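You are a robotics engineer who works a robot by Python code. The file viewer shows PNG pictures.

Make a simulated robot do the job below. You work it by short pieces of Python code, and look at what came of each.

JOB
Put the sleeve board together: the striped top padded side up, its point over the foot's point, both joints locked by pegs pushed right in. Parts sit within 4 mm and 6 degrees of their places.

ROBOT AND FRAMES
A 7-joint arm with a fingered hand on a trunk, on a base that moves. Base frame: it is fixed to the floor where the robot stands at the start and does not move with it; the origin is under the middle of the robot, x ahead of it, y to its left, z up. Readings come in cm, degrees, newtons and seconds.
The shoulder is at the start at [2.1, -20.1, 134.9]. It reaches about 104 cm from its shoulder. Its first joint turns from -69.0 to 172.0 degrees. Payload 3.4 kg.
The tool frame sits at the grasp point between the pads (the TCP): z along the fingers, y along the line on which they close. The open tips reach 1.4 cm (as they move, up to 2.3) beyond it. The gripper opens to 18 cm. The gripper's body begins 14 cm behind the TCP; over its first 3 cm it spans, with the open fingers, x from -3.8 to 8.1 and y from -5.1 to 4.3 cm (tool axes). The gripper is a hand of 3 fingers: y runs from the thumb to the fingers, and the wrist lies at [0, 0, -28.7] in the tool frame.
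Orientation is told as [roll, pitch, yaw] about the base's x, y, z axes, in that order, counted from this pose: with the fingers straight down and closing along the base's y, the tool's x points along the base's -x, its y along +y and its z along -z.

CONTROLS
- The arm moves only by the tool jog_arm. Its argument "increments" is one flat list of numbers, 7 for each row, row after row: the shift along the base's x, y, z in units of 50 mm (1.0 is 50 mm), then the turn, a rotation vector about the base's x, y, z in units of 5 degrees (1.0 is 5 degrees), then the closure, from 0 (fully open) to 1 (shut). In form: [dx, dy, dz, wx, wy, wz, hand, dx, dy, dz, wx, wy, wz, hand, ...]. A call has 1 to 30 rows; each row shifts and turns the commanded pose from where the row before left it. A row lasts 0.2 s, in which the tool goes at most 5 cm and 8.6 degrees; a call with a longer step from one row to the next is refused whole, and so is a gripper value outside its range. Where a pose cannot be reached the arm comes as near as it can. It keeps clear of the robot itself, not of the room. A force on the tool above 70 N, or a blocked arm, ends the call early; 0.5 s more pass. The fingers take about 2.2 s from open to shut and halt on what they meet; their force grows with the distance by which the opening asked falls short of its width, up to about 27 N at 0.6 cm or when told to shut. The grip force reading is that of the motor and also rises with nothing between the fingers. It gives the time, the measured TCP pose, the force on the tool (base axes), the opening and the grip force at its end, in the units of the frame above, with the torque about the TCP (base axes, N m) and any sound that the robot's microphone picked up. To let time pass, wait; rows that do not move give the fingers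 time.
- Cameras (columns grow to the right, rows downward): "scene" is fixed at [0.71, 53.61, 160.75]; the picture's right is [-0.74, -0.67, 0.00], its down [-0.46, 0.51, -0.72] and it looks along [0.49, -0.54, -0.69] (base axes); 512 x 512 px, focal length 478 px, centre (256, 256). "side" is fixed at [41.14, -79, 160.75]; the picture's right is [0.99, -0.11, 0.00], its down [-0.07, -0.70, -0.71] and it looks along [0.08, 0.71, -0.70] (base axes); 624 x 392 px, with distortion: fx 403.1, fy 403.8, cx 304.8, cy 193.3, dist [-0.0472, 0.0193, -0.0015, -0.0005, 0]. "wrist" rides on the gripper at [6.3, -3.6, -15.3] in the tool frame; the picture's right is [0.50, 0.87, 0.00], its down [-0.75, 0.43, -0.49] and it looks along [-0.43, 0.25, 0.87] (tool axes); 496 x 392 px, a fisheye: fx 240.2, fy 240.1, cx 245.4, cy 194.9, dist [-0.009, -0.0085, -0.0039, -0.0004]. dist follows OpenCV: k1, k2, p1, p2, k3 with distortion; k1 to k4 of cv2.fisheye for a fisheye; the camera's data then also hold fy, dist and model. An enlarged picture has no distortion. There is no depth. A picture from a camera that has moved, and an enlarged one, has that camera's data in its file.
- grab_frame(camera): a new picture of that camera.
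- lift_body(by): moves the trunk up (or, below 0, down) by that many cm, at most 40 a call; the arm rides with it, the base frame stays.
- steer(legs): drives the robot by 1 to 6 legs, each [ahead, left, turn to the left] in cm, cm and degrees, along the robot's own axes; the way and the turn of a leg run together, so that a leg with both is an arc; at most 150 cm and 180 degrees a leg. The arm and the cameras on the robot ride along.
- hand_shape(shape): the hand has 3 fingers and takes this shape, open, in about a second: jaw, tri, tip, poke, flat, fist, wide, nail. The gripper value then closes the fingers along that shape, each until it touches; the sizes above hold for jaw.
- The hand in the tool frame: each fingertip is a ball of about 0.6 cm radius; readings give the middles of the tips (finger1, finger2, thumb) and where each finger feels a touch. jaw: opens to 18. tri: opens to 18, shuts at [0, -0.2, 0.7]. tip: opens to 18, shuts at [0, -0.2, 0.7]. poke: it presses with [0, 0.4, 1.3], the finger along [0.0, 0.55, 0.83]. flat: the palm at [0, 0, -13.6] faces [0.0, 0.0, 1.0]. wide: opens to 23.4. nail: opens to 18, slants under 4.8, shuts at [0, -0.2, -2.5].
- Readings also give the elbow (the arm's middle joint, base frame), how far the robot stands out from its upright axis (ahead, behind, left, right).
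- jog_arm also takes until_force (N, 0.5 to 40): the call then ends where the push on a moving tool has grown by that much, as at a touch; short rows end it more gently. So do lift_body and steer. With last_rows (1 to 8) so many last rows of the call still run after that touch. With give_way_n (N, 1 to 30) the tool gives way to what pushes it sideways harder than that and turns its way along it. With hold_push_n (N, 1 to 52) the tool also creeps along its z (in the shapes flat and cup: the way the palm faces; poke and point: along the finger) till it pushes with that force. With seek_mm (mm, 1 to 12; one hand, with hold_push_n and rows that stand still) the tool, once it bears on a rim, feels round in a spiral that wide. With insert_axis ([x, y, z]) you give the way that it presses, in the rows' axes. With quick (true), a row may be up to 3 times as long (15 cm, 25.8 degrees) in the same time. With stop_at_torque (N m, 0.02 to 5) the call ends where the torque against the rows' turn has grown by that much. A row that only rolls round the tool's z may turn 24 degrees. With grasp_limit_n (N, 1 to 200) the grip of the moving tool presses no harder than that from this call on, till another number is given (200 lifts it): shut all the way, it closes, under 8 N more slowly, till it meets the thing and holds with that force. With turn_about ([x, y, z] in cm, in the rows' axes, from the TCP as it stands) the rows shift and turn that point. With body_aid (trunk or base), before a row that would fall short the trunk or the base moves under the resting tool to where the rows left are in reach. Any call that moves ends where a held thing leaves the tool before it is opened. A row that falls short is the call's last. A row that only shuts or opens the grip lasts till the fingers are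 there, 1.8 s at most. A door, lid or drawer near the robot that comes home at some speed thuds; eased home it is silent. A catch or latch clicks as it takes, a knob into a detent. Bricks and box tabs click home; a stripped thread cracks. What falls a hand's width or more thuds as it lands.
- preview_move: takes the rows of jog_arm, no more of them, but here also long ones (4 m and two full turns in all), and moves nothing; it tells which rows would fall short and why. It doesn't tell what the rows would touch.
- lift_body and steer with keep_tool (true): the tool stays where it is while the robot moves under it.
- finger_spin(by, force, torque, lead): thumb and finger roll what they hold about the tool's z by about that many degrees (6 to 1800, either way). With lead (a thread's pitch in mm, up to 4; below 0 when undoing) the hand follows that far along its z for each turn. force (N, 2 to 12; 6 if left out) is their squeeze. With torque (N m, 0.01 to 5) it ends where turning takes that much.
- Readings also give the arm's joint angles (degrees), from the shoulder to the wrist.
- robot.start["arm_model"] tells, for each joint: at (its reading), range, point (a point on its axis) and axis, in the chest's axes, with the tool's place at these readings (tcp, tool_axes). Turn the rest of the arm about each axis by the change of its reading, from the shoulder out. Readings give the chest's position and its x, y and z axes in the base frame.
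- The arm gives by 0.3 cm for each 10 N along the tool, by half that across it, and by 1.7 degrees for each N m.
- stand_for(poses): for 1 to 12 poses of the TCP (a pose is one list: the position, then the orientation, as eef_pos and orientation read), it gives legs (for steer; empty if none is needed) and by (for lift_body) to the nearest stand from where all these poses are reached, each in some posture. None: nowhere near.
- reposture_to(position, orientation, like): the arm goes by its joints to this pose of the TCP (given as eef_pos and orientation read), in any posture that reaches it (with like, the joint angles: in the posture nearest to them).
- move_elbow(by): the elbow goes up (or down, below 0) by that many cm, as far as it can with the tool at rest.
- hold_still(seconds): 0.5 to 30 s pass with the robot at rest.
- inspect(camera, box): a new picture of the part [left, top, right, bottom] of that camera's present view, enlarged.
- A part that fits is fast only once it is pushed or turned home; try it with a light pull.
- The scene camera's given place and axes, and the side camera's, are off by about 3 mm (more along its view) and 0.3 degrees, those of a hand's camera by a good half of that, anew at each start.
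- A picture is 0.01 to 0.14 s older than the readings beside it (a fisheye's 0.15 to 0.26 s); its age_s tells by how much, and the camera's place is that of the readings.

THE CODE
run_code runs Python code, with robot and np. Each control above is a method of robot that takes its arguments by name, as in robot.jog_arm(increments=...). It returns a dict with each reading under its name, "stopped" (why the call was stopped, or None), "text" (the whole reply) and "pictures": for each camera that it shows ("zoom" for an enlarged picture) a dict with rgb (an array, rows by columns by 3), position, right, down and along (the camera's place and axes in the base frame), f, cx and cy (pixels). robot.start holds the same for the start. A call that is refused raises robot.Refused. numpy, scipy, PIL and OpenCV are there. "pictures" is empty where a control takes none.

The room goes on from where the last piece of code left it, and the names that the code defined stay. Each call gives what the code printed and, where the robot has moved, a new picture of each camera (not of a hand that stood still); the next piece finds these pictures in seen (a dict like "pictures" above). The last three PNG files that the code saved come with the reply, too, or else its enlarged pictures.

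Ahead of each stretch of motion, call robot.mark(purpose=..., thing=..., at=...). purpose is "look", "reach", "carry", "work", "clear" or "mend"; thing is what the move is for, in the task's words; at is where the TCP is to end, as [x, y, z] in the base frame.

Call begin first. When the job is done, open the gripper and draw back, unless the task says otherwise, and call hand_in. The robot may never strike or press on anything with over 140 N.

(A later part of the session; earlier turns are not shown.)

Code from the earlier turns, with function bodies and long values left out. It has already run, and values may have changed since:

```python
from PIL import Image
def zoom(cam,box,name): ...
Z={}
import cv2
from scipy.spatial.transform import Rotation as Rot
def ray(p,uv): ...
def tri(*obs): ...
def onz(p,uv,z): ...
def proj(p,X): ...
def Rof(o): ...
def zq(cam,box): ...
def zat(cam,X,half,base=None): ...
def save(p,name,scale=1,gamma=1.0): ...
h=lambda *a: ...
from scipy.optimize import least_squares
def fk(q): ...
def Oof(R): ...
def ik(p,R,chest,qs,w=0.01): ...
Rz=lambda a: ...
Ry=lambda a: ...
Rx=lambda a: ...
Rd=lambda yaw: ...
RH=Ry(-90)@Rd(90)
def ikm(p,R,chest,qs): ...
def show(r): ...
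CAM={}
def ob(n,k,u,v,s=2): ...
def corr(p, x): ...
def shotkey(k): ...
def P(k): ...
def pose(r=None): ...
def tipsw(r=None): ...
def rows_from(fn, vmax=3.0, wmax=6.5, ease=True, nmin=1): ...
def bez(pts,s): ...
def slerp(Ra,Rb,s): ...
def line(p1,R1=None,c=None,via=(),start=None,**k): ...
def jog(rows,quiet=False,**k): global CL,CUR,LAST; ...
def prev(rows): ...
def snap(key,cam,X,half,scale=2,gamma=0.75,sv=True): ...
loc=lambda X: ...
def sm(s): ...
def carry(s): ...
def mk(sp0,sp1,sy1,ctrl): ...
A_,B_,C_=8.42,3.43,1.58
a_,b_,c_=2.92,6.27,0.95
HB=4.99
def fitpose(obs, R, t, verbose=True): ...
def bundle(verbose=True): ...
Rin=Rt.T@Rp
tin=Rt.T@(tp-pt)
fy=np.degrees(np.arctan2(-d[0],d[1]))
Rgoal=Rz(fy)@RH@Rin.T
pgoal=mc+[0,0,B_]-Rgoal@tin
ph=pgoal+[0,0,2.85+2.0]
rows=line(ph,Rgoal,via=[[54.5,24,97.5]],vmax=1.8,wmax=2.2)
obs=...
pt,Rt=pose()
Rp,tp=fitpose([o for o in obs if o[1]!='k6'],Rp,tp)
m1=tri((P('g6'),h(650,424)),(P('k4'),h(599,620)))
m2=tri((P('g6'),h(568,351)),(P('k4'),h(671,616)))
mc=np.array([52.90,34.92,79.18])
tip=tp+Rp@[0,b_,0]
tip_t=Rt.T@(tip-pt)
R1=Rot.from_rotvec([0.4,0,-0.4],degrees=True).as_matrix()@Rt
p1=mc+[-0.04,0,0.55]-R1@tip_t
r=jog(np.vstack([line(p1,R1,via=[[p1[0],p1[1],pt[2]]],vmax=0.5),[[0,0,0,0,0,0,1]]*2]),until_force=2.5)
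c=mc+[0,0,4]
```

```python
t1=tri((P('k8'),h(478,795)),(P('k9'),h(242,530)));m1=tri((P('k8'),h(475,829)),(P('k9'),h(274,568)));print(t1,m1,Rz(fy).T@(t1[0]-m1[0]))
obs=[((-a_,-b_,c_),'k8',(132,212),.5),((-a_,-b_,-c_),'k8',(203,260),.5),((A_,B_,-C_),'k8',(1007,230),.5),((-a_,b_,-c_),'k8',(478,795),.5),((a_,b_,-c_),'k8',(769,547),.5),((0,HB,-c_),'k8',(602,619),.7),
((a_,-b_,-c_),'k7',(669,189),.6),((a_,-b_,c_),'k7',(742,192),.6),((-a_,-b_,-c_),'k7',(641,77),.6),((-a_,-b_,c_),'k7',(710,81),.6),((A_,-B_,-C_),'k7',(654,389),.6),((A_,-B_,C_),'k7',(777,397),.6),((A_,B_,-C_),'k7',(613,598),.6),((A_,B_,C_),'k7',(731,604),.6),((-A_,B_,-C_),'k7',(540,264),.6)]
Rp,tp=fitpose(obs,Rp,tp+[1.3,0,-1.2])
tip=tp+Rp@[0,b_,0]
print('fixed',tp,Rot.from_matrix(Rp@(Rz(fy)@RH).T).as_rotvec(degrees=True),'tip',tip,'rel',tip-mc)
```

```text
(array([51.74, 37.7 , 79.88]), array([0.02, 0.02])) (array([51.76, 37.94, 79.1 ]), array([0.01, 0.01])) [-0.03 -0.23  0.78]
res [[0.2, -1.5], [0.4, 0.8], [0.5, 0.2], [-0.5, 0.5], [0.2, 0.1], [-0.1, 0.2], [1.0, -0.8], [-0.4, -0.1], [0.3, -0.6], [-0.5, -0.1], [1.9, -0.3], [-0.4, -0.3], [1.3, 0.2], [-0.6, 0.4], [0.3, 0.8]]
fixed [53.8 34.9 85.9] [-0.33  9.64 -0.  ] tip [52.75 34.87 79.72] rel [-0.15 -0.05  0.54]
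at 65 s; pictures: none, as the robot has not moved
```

```python
robot.mark(purpose='work',thing='post: seat its tenon in the foot',at=[50.9,35,88.7])
rows=[[0.11/5,0.06/5,-0.1/5,0,0,0,1]]+[[0,0,-0.22/5,0,0,0,1]]*5
r=jog(rows+[[0,0,0,0,0,0,1]]*3,until_force=3);print(r['stopped'])
snap('k10','scene',c,43,gamma=0.5);snap('k11','wrist',mc+[0,0,1],60,gamma=0.6)
```

```text
clock: 67.1
eef_pos: [52.18, 34.99, 91.03]
orientation: [-109.5, 0.1, 92.1]
ft_force: [-0.5, -0.1, 0.1]
mean force: [-0.21, -1.0, -0.53]
torque: [0.0, 0.04, 0.13]
finger_gap: 10.05
finger_force: 13.6
shape: wide
fingertips: [[8.96, 4.3, 0.27], [-8.89, 4.18, 0.44], [0.0, 0.01, 0.04]]
touch: [[8.55, 4.35, -0.97], [-8.44, 4.3, -0.9], -]
joint angles: [23.8, 16.3, -79.6, 81.6, -90.2, -76.8, -65.0]
elbow: [14.7, 1.16, 89.81]
joints allow a turn about the tool's z of: [230.0, -100.0]
None
at 68 s; pictures: scene, wrist, side, k10.png, k11.png
```

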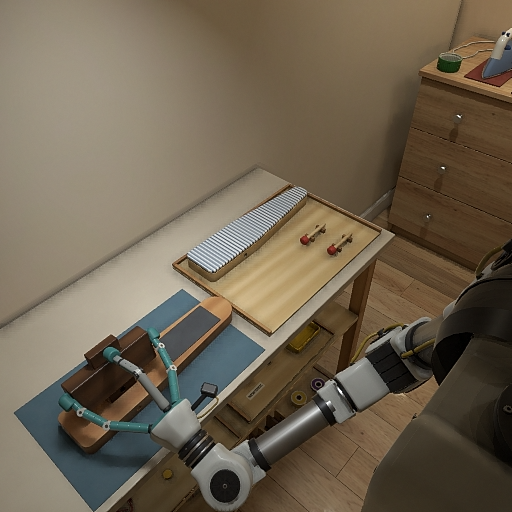

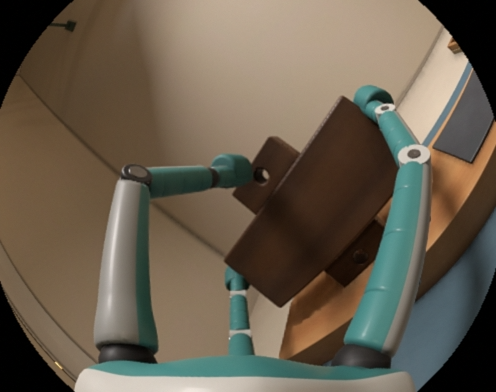

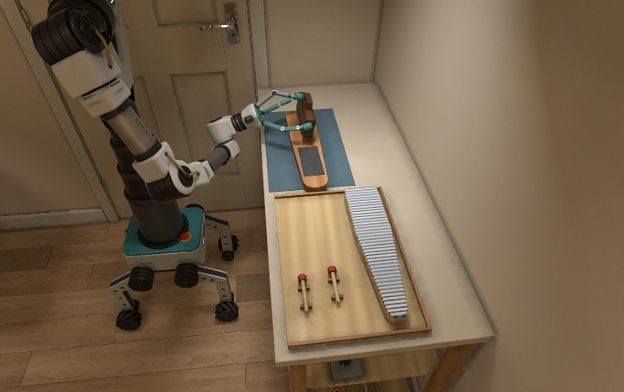

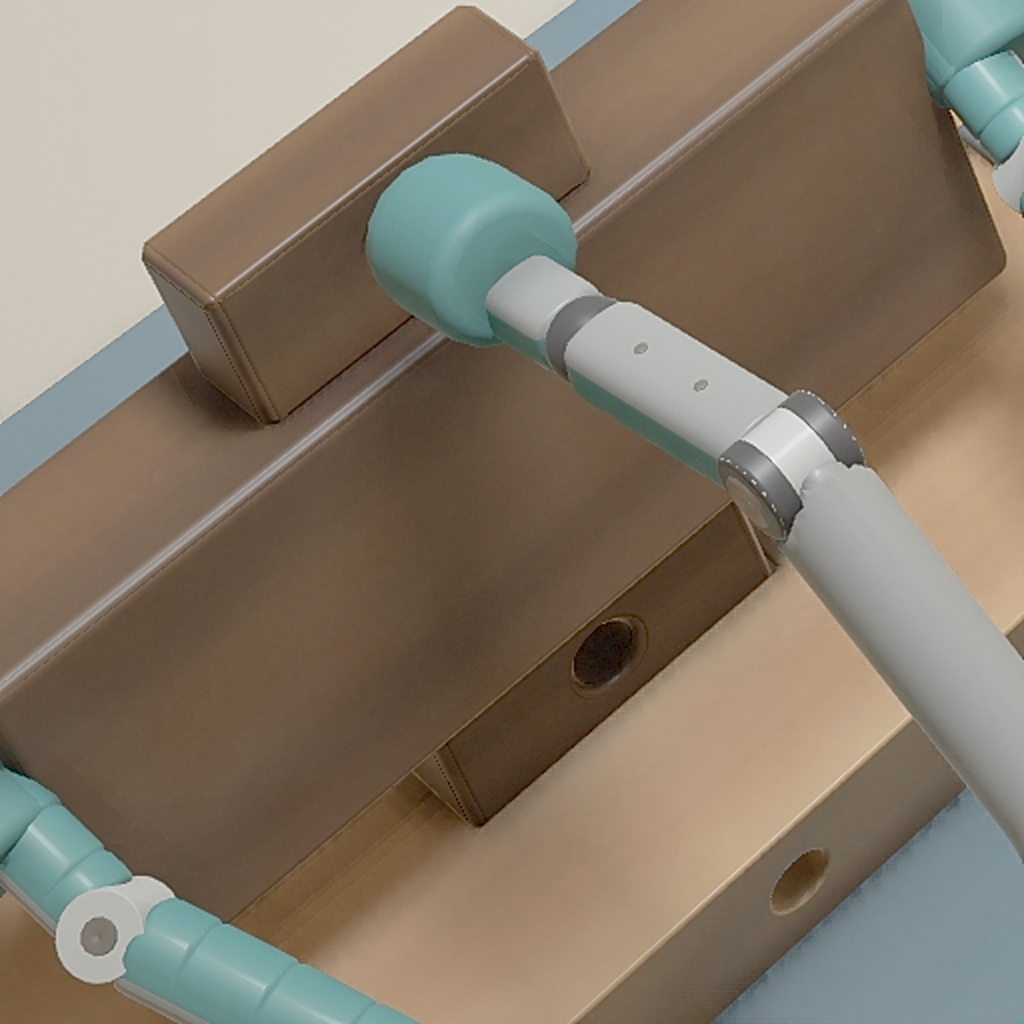

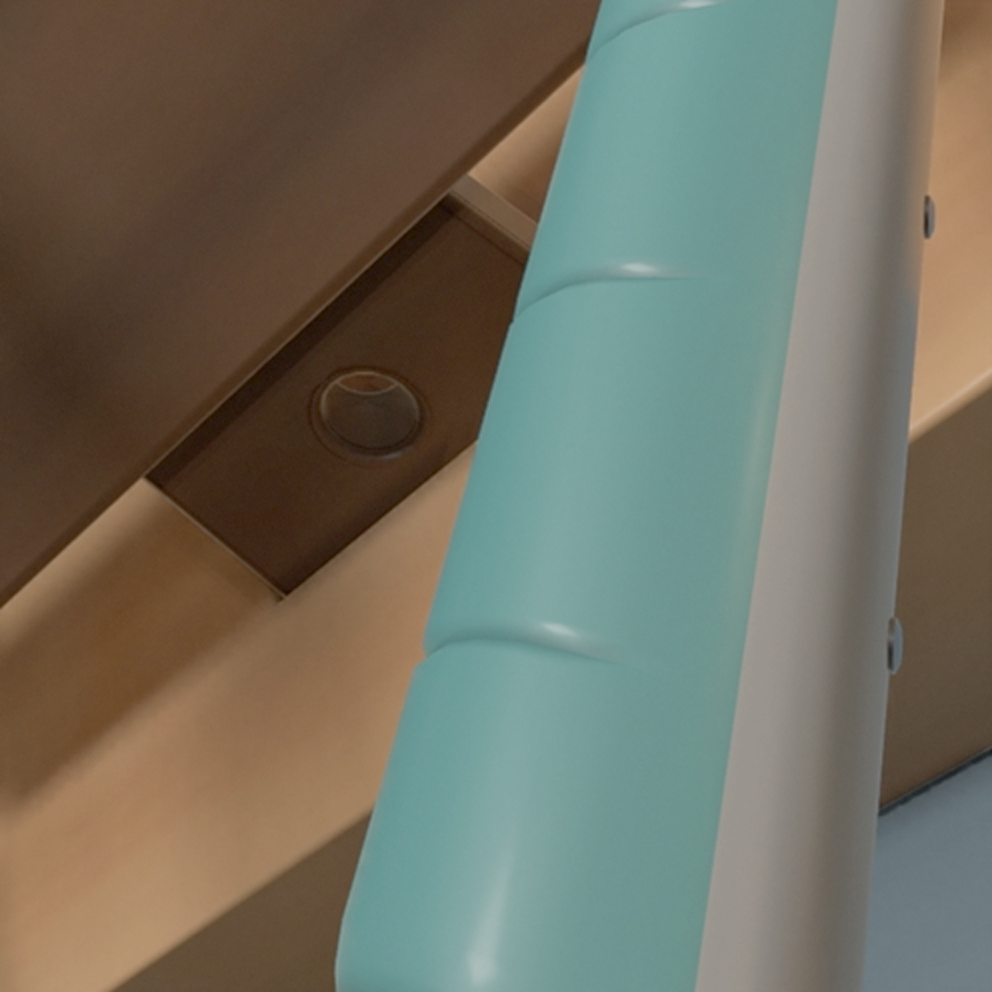

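```python
t1=tri((P('k10'),h(608,654)),(P('k11'),h(370,412)));m1=tri((P('k10'),h(475,829)),(P('k11'),h(277,602)));print(t1,m1,Rz(fy).T@(t1[0]-m1[0]))
snap('k12','side',c+[0,0,1],52)
```

```text
(array([52.06, 34.93, 80.18]), array([0.01, 0.01])) (array([51.67, 37.98, 79.18]), array([0.03, 0.03])) [ 0.28 -3.06  1.  ]
at 70 s; pictures: k12.png
```

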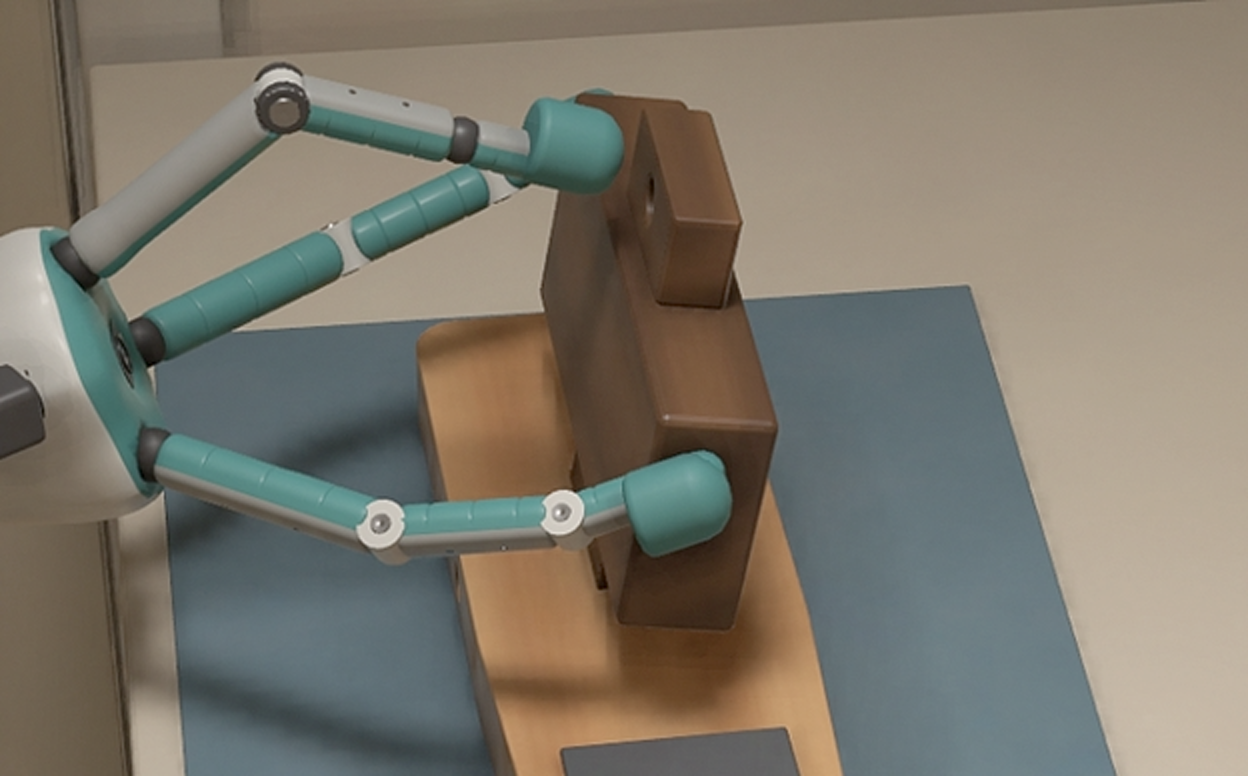

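```python
ux=Rz(fy)[:,0]
rows=[np.r_[(-dx*ux+[0,0,-dz])/5,0,0,0,1] for dx,dz in [(0.2,0),(0.3,0.05),(0.3,0.1),(0.25,0.15),(0.15,0.25),(0.08,0.3),(0,0.35),(0,0.35),(0,0.35)]]
r=jog(rows+[[0,0,0,0,0,0,1]]*3,until_force=5);print(r['stopped'])
snap('k13','scene',c,43,gamma=0.5);snap('k14','side',c+[0,0,1],52)
```

```text
clock: 74.8
eef_pos: [50.82, 35.02, 89.08]
orientation: [-109.4, 0.0, 91.9]
ft_force: [0.7, 0.1, -2.3]
mean force: [1.16, -0.09, -2.47]
torque: [-0.02, -0.06, 0.09]
finger_gap: 10.05
finger_force: 14.3
shape: wide
fingertips: [[8.96, 4.3, 0.27], [-8.91, 4.28, 0.33], [0.0, 0.01, 0.04]]
touch: [[8.66, 4.43, -0.9], [-8.39, 4.36, -0.83], -]
joint angles: [22.4, 15.8, -80.2, 79.2, -92.0, -78.3, -62.8]
elbow: [13.85, 1.27, 89.42]
joints allow a turn about the tool's z of: [230.0, -110.0]
None
at 76 s; pictures: scene, wrist, side, k13.png, k14.png
```

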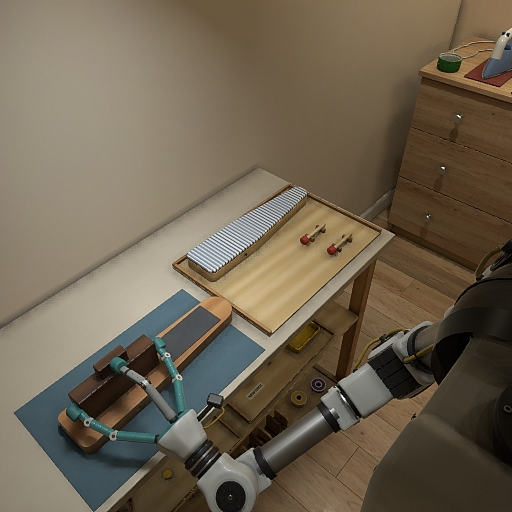

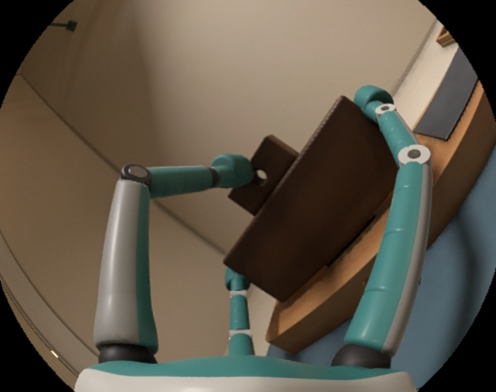

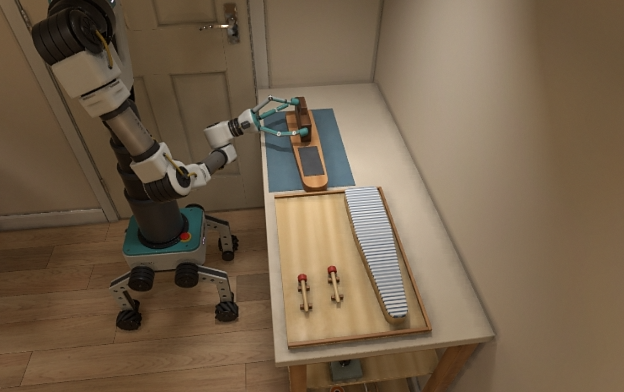

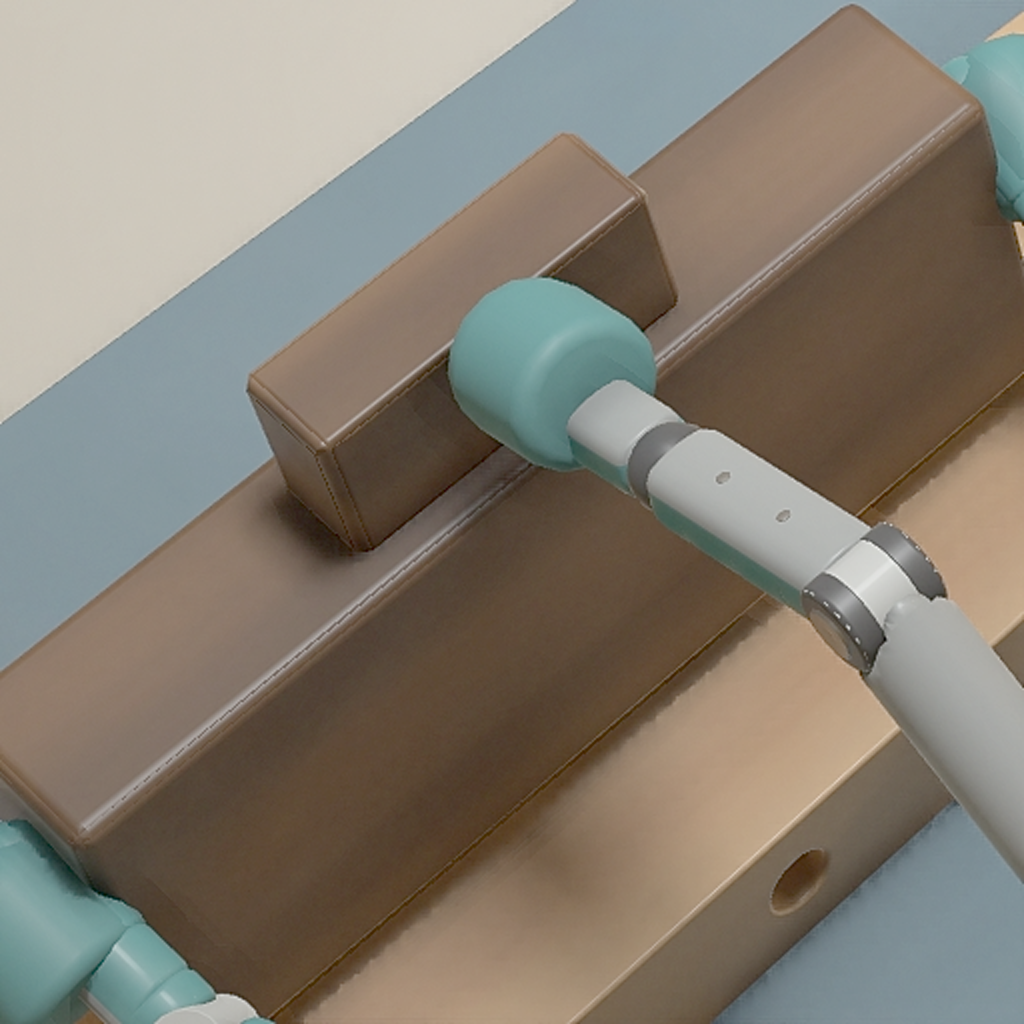

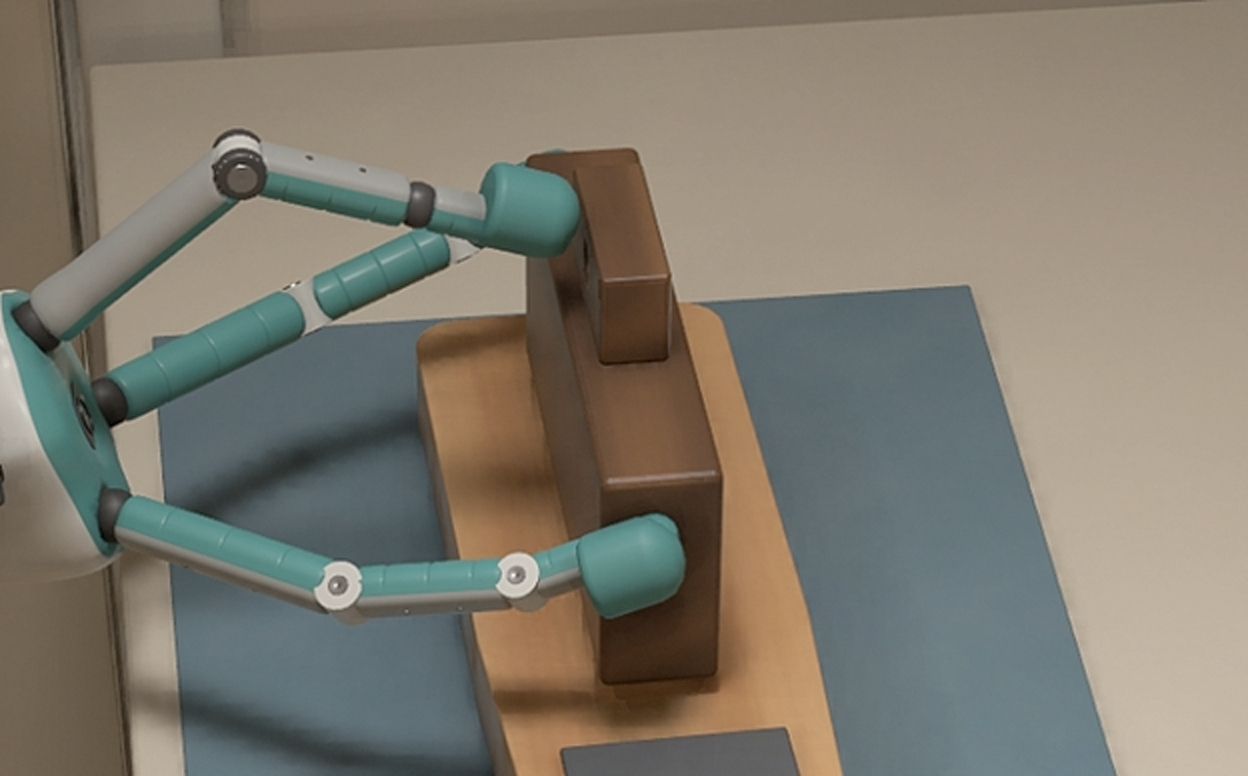

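```python
r=jog([[0,0,-0.2/5,0,0,0,1]]*9,until_force=8);print(r['stopped'])
snap('k15','scene',c,43,gamma=0.5);snap('k16','side',c+[0,0,1],52);snap('k17','wrist',mc+[0,4,1],70,gamma=0.6)
```

```text
clock: 80.4
eef_pos: [50.93, 34.93, 87.96]
orientation: [-109.9, -0.1, 92.0]
ft_force: [-0.5, 0.7, 1.8]
torque: [-0.05, 0.04, 0.01]
finger_gap: 9.26
finger_force: 13.6
shape: wide
fingertips: [[9.03, 3.72, 0.39], [-8.96, 3.72, 0.48], [0.0, 0.01, 0.04]]
touch: [[8.43, 3.72, -0.79], [-8.57, 3.76, -0.81], -]
joint angles: [22.2, 15.0, -80.3, 76.5, -92.9, -78.9, -60.6]
elbow: [13.59, 1.71, 89.33]
joints allow a turn about the tool's z of: [230.0, -110.0]
stopped in row 9: the force on the tool changed by as much as was asked; the commanded pose now lies on the row's line, as far along as the tool got
stopped in row 9: the force on the tool changed by as much as was asked; the commanded pose now lies on the row's line, as far along as the tool got
at 82 s; pictures: scene, wrist, side, k15.png, k16.png, k17.png
```

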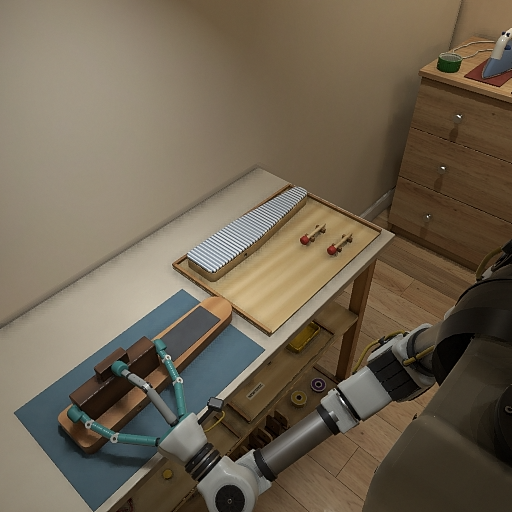

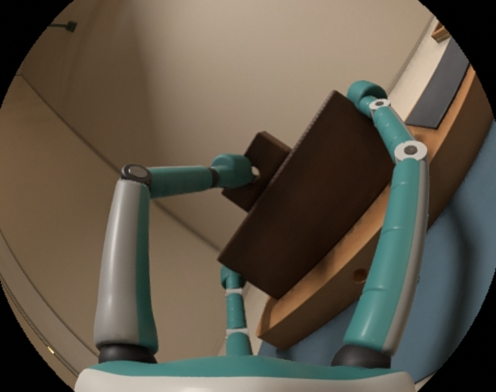

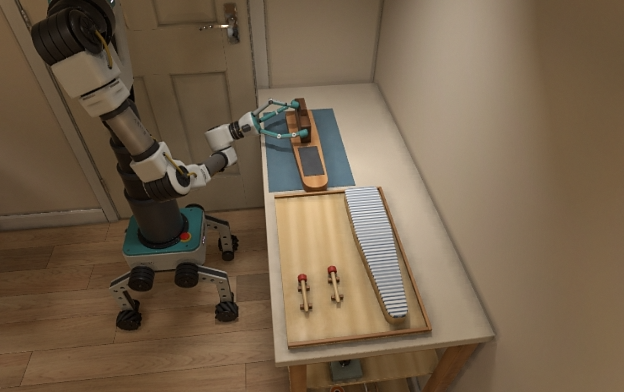

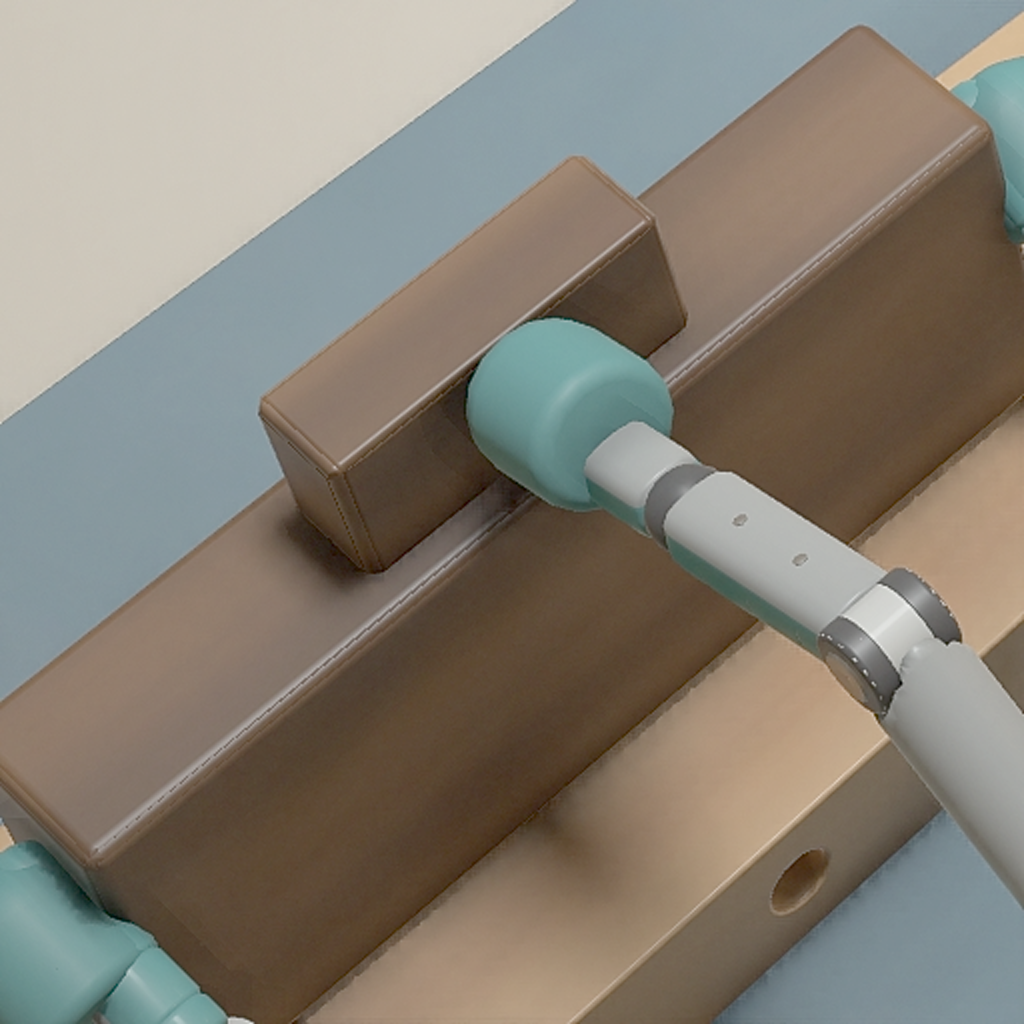

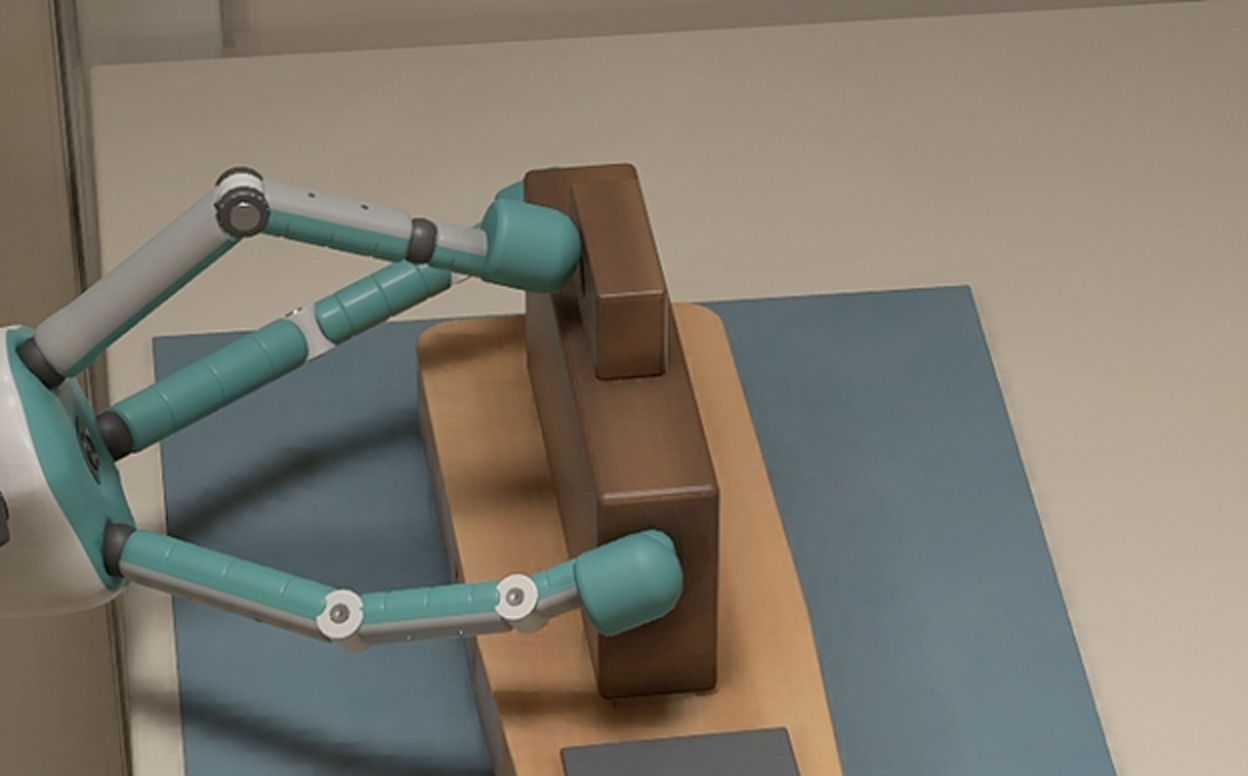

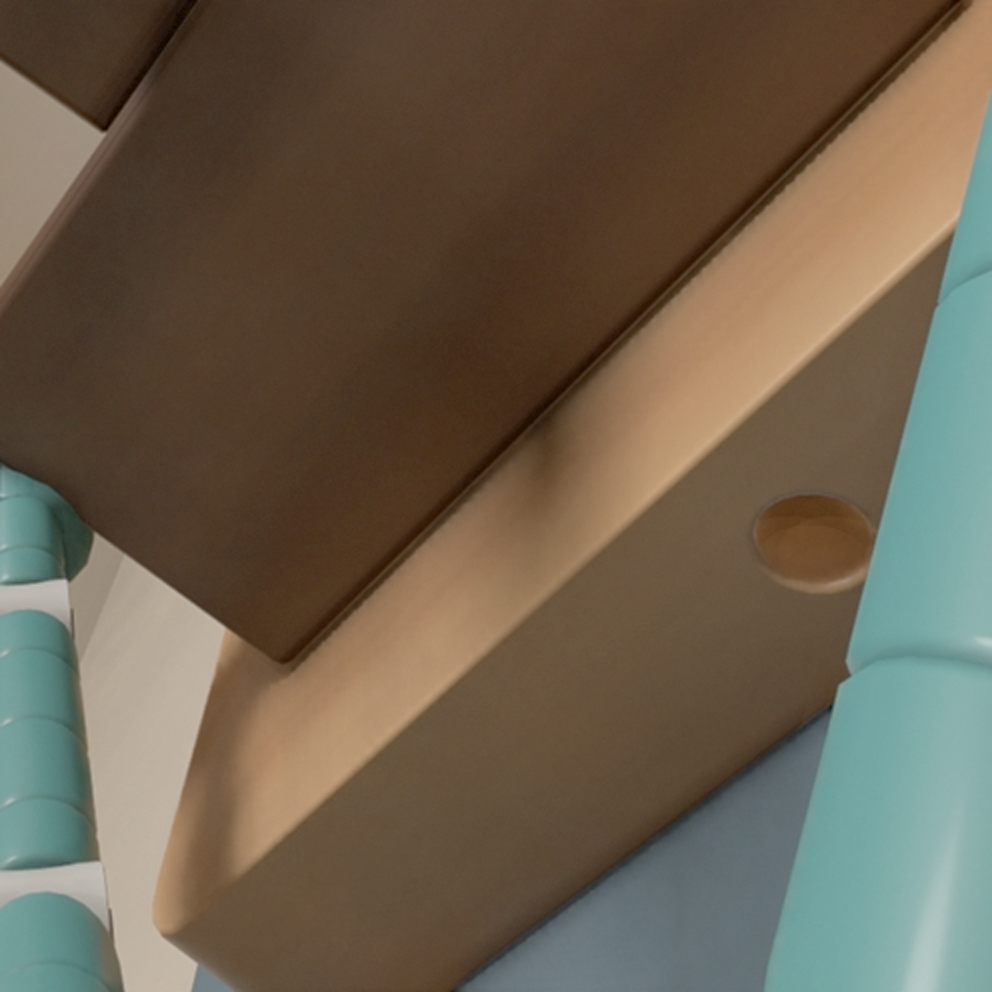

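```python
obs=[((-a_,-b_,c_),'k15',(258,410),.5),((-a_,-b_,-c_),'k15',(334,475),.5),((a_,-b_,-c_),'k15',(656,217),.5),((a_,-b_,c_),'k15',(579,154),.5),((-A_,-B_,-C_),'k15',(93,862),.5),((A_,-B_,-C_),'k15',(988,125),.5),((A_,-B_,C_),'k15',(859,24),.5),
((a_,-b_,-c_),'k16',(594,294),.6),((a_,-b_,c_),'k16',(666,291),.6),((A_,-B_,-C_),'k16',(597,497),.6),((A_,-B_,C_),'k16',(720,487),.6),((A_,B_,-C_),'k16',(599,699),.6),((A_,B_,C_),'k16',(718,688),.6),((-A_,-B_,-C_),'k16',(522,171),.6),((-A_,-B_,C_),'k16',(635,163),.6)]
Rp,tp=fitpose(obs,Rz(fy)@RH,mc+[0,0,B_]);print('post',tp,Rot.from_matrix(Rp@(Rz(fy)@RH).T).as_rotvec(degrees=True))
FH=tri((P('k15'),h(800,881)),(P('k17'),h(815,543)));print('foot hole',FH,Rz(fy).T@(FH[0]-mc))
def onplane(p,uv,X0,n):
    o,d=ray(p,uv);return o+d*((X0-o)@n)/(d@n)
pt,Rt=pose()
for uv in [(38,365),(241,200),(422,240),(555,247)]: print('thumb shut',Rt.T@(onplane(P('k16'),h(*uv),pt,Rt[:,0])-pt))
pa,Ra_=np.array([44.9,-13.35,78.91]),Rof([0,0,-86.4])
for uv in [(277,60),(112,243),(97,390),(80,490)]: print('thumb 9.6',Ra_.T@(onplane(P('g10'),h(*uv),pa,Ra_[:,0])-pa))
for uv in [(322,62),(240,258),(368,358),(445,435)]: print('thumb 1.1',Ra_.T@(onplane(P('g11'),h(*uv),pa,Ra_[:,0])-pa))
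for n,a4,w8,b5,w4,sil in [('A',(620,690),(490,210),(432,701),(244,120),[(746,284),(811,335),(749,426),(686,396),(723,296),(684,382),(808,356),(772,414),(715,307),(692,360)]),('B',(297,570),(867,335),(801,593),(181,502),[(643,635),(704,668),(650,766),(590,737),(622,648),(587,722),(705,686),(672,754),(616,657),(594,705)])]:
    t=tri((P('b5'),h(*b5)),(P('w4'),h(*w4)))[0]
    print(n,'tip',t,'back',tri((P('a4'),h(*a4)),(P('w8'),h(*w8))))
    print(np.array([onz(P('w4'),h(*uv),t[2]) for uv in sil]))
```

```text
res [[-0.1, -1.3], [0.6, 0.5], [0.1, 0.8], [-0.5, -0.2], [-0.5, 1.4], [0.6, 0.0], [0.5, -0.7], [1.1, -0.1], [0.0, -0.7], [1.6, -0.1], [-0.7, 0.2], [1.0, 0.3], [-1.3, 0.8], [0.9, -0.4], [-1.2, -0.3]]
post [52.83 34.96 82.67] [-0.22  0.06  0.09]
foot hole (array([48.15, 34.7 , 77.56]), array([0., 0.])) [-4.76 -0.05 -1.62]
thumb shut [ -0.    -3.16 -14.23]
thumb shut [-0.   -5.66 -7.  ]
thumb shut [-0.   -2.4  -2.93]
thumb shut [-0.   -0.63  0.39]
thumb 9.6 [  0.    -3.65 -13.13]
thumb 9.6 [ 0.   -7.82 -7.6 ]
thumb 9.6 [ 0.   -8.59 -2.29]
thumb 9.6 [ 0.   -9.31  1.51]
thumb 1.1 [  0.    -3.68 -13.05]
thumb 1.1 [ 0.   -5.98 -6.59]
thumb 1.1 [ 0.   -3.05 -2.23]
thumb 1.1 [ 0.   -1.21  1.22]
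A tip [ 46.77 -33.75  78.26] back (array([ 46.81, -24.37,  77.95]), array([0.04, 0.04]))
[[ 45.42 -25.39  78.26]
 [ 45.75 -24.01  78.26]
 [ 47.89 -24.14  78.26]
 [ 47.89 -25.34  78.26]
 [ 45.82 -25.63  78.26]
 [ 47.65 -25.49  78.26]
 [ 46.14 -23.87  78.26]
 [ 47.47 -23.9   78.26]
 [ 46.07 -25.66  78.26]
 [ 47.19 -25.56  78.26]]
B tip [ 54.24 -32.17  78.26] back (array([ 54.34, -22.84,  77.88]), array([0.03, 0.03]))
[[ 52.83 -23.88  78.26]
 [ 52.95 -22.59  78.26]
 [ 55.51 -22.5   78.26]
 [ 55.44 -23.76  78.26]
 [ 53.28 -24.09  78.26]
 [ 55.15 -23.95  78.26]
 [ 53.31 -22.4   78.26]
 [ 55.05 -22.26  78.26]
 [ 53.52 -24.1   78.26]
 [ 54.72 -24.    78.26]]
at 82 s; pictures: none, as the robot has not moved
```

```python
from scipy.spatial import ConvexHull
def redhull(key,X):
    im=Z[key]['rgb'].astype(float)
    m=((im[...,0]>1.9*im[...,1])&(im[...,0]>1.7*im[...,2])&(im[...,0]>28)&(im[...,1]<1.35*im[...,2]+6)).astype(np.uint8)
    m=cv2.morphologyEx(m,cv2.MORPH_OPEN,np.ones((3,3),np.uint8))
    n,lab,st,cen=cv2.connectedComponentsWithStats(m)
    uv=proj(P(key),X)[0]
    c=[i for i in range(1,n) if st[i,4]>150]
    i=min(c,key=lambda i:np.linalg.norm(cen[i]-uv))
    yy,xx=np.nonzero(lab==i);return np.c_[xx,yy]+0.5
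ANG=np.radians(np.arange(0,360,10));DIRS=np.c_[np.cos(ANG),np.sin(ANG)]
def rings(X,d,prof,n=48):
    d=d/np.linalg.norm(d);e1=np.cross(d,[0,0,1.]);e1/=np.linalg.norm(e1);e2=np.cross(d,e1)
    a=np.linspace(0,2*np.pi,n,endpoint=False)
    return [X+s*d+r*(np.cos(a)[:,None]*e1+np.sin(a)[:,None]*e2) for s,r in prof]
HP=np.array([1.07,1.55,0.25,0.68,0.15,0.85,9.4])
def hprof(hp): return [(0,hp[3]),(hp[2],hp[0]),(hp[1]-hp[4],hp[0]),(hp[1],hp[5])]
def fitpeg(X0,d0,heads,tips,shape=False,axis=()):
    # X: middle of the head's back face, d: toward the tip
    Pk={k:P(k) for k in set(heads)|{t[0] for t in tips}|{t[0] for t in axis}}
    sup={k:(redhull(k,X0+0.7*d0)@DIRS.T).max(0)+0.4 for k in heads}
    def un(x):
        d=Rz(x[3])@np.array([np.cos(np.radians(x[4])),0,np.sin(np.radians(x[4]))])
        return x[:3],d,(x[5:] if shape else HP)
    def f(x):
        X,d,hp=un(x);pts=np.vstack(rings(X,d,hprof(hp)))
        res=[((proj(Pk[k],pts)@DIRS.T).max(0)-sup[k])*0.4 for k in heads]
        res+=[proj(Pk[k],X+hp[6]*d)[0]-np.array(uv)/2 for k,uv in tips]
        for k,uv in axis:
            a,b=proj(Pk[k],[X+2*d,X+8*d]);t=(b-a)/np.linalg.norm(b-a);w=np.array(uv)/2-a
            res.append([t[0]*w[1]-t[1]*w[0]])
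        return np.concatenate(res)
    x0=np.r_[X0,np.degrees(np.arctan2(d0[1],d0[0])),np.degrees(np.arcsin(d0[2]/np.linalg.norm(d0)))]
    s=least_squares(f,np.r_[x0,HP] if shape else x0,loss='soft_l1')
    X,d,hp=un(s.x);print('back',X,'yaw,pitch',s.x[3:5],'tip',X+hp[6]*d,'rms',np.sqrt(np.mean(s.fun**2)).round(2),hp if shape else '')
    return X,d,hp
def drawpeg(key,X,d,name,gamma=0.7):
    im=Z[key]['rgb'];im=cv2.resize((255*(im/255.)**gamma).astype(np.uint8),None,fx=2,fy=2,interpolation=cv2.INTER_CUBIC)
    for rg in rings(X,d,hprof(HP)+[(HP[1],0.47),(5,0.47),(HP[6]-0.7,0.47),(HP[6],0.25)]):
        cv2.polylines(im,[np.round(proj(P(key),rg)*2*16).astype(np.int32)-8],True,(0,255,0),1,cv2.LINE_AA,4)
    Image.fromarray(im).save(name+'.png')
XA,dA,hA=fitpeg(np.array([46.8,-24.3,78.2]),np.array([0,-1.,0]),['a4','b5','w4','w8'],[('b5',(432,701)),('w4',(244,120))],shape=True)
XB,dB,hB=fitpeg(np.array([54.3,-22.8,78.2]),np.array([0,-1.,0]),['a4','b5','w4','w8'],[('b5',(801,593)),('w4',(181,502))],shape=True)
HP=(hA+hB)/2
drawpeg('w4',XA,dA,'o1');drawpeg('a4',XA,dA,'o2')
```

```text
back [ 46.63 -24.03  78.48] yaw,pitch [-89.22  -1.28] tip [ 46.76 -33.76  78.27] rms 0.87 [1.03 1.43 0.32 0.83 0.26 0.6  9.72]
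back [ 54.1  -22.49  78.51] yaw,pitch [-89.05  -1.71] tip [ 54.26 -32.17  78.22] rms 0.96 [0.98 1.34 0.19 0.86 0.16 0.72 9.68]
at 82 s; pictures: o1.png, o2.png
```

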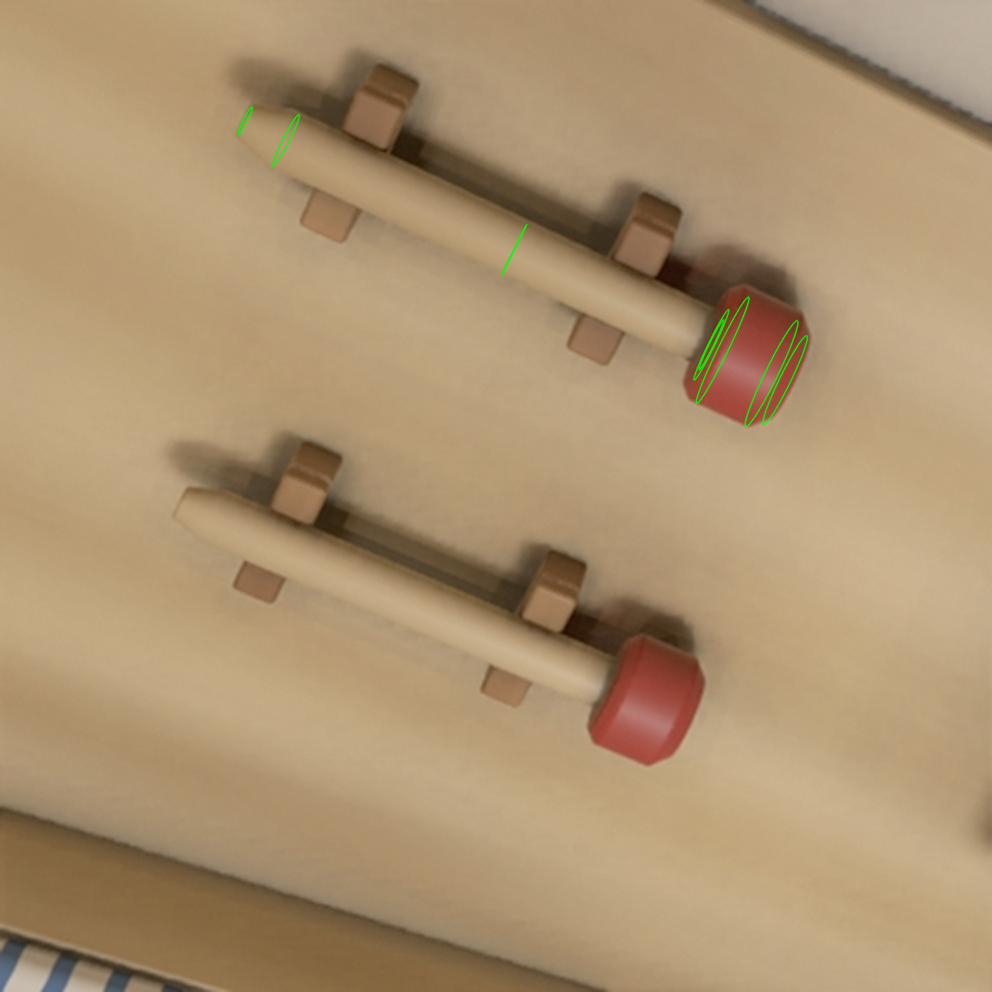

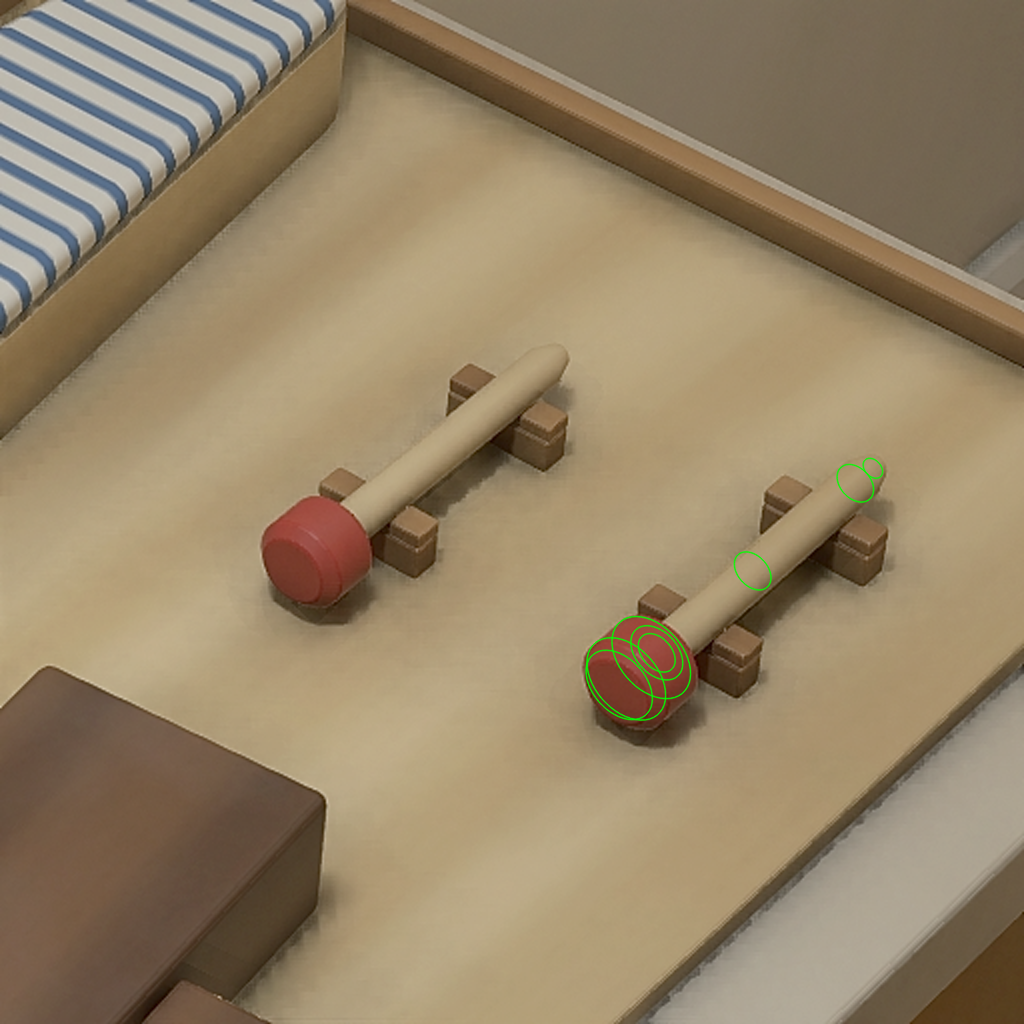

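```python
def redmask(key):
    im=Z[key]['rgb'].astype(float)
    th={'scene':1.75,'side':1.85,'wrist':1.85}[CAM[key]]
    m=((im[...,0]>th*im[...,1])&(im[...,0]>30)).astype(np.uint8)
    return cv2.morphologyEx(m,cv2.MORPH_OPEN,np.ones((5,5),np.uint8))
def redhull(key,X):
    n,lab,st,cen=cv2.connectedComponentsWithStats(redmask(key))
    uv=proj(P(key),X)[0]
    c=[i for i in range(1,n) if st[i,4]>300]
    i=min(c,key=lambda i:np.linalg.norm(cen[i]-uv))
    yy,xx=np.nonzero(lab==i);return np.c_[xx,yy]+0.5
tiles=[]
for k in ['a4','b5','w4','w8']:
    im=Z[k]['rgb'].copy();m=redmask(k);uv=proj(P(k),XA+0.7*dA)[0].astype(int)
    big=cv2.resize((255*(im/255.)**0.6).astype(np.uint8),None,fx=4,fy=4,interpolation=cv2.INTER_CUBIC);mb=cv2.resize(m,None,fx=4,fy=4,interpolation=cv2.INTER_NEAREST)
    cs,_=cv2.findContours(mb,cv2.RETR_EXTERNAL,cv2.CHAIN_APPROX_NONE);cv2.drawContours(big,cs,-1,(0,255,0),1)
    tiles.append(big[uv[1]*4-220:uv[1]*4+220,uv[0]*4-220:uv[0]*4+220])
Image.fromarray(np.vstack([np.hstack(tiles[:2]),np.hstack(tiles[2:])])).save('o1.png')
HP=np.array([1.1,1.6,0.25,0.8,0.15,0.9,9.7])
XA,dA,hA=fitpeg(np.array([46.8,-24.1,78.2]),np.array([0,-1.,0]),['a4','b5','w4','w8'],[('b5',(432,701)),('w4',(244,120))],shape=True)
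XB,dB,hB=fitpeg(np.array([54.3,-22.6,78.2]),np.array([0,-1.,0]),['a4','b5','w4','w8'],[('b5',(801,593)),('w4',(181,502))],shape=True)
```

```text
back [ 46.65 -23.99  78.29] yaw,pitch [-89.28  -0.21] tip [ 46.77 -33.75  78.26] rms 0.44 [ 1.08  0.5   0.32  0.82 -0.98  0.77  9.77]
back [ 54.11 -22.41  78.31] yaw,pitch [-89.21  -0.35] tip [ 54.25 -32.17  78.25] rms 0.39 [1.06 1.57 0.3  0.81 0.11 0.87 9.76]
at 82 s; pictures: o1.png
```

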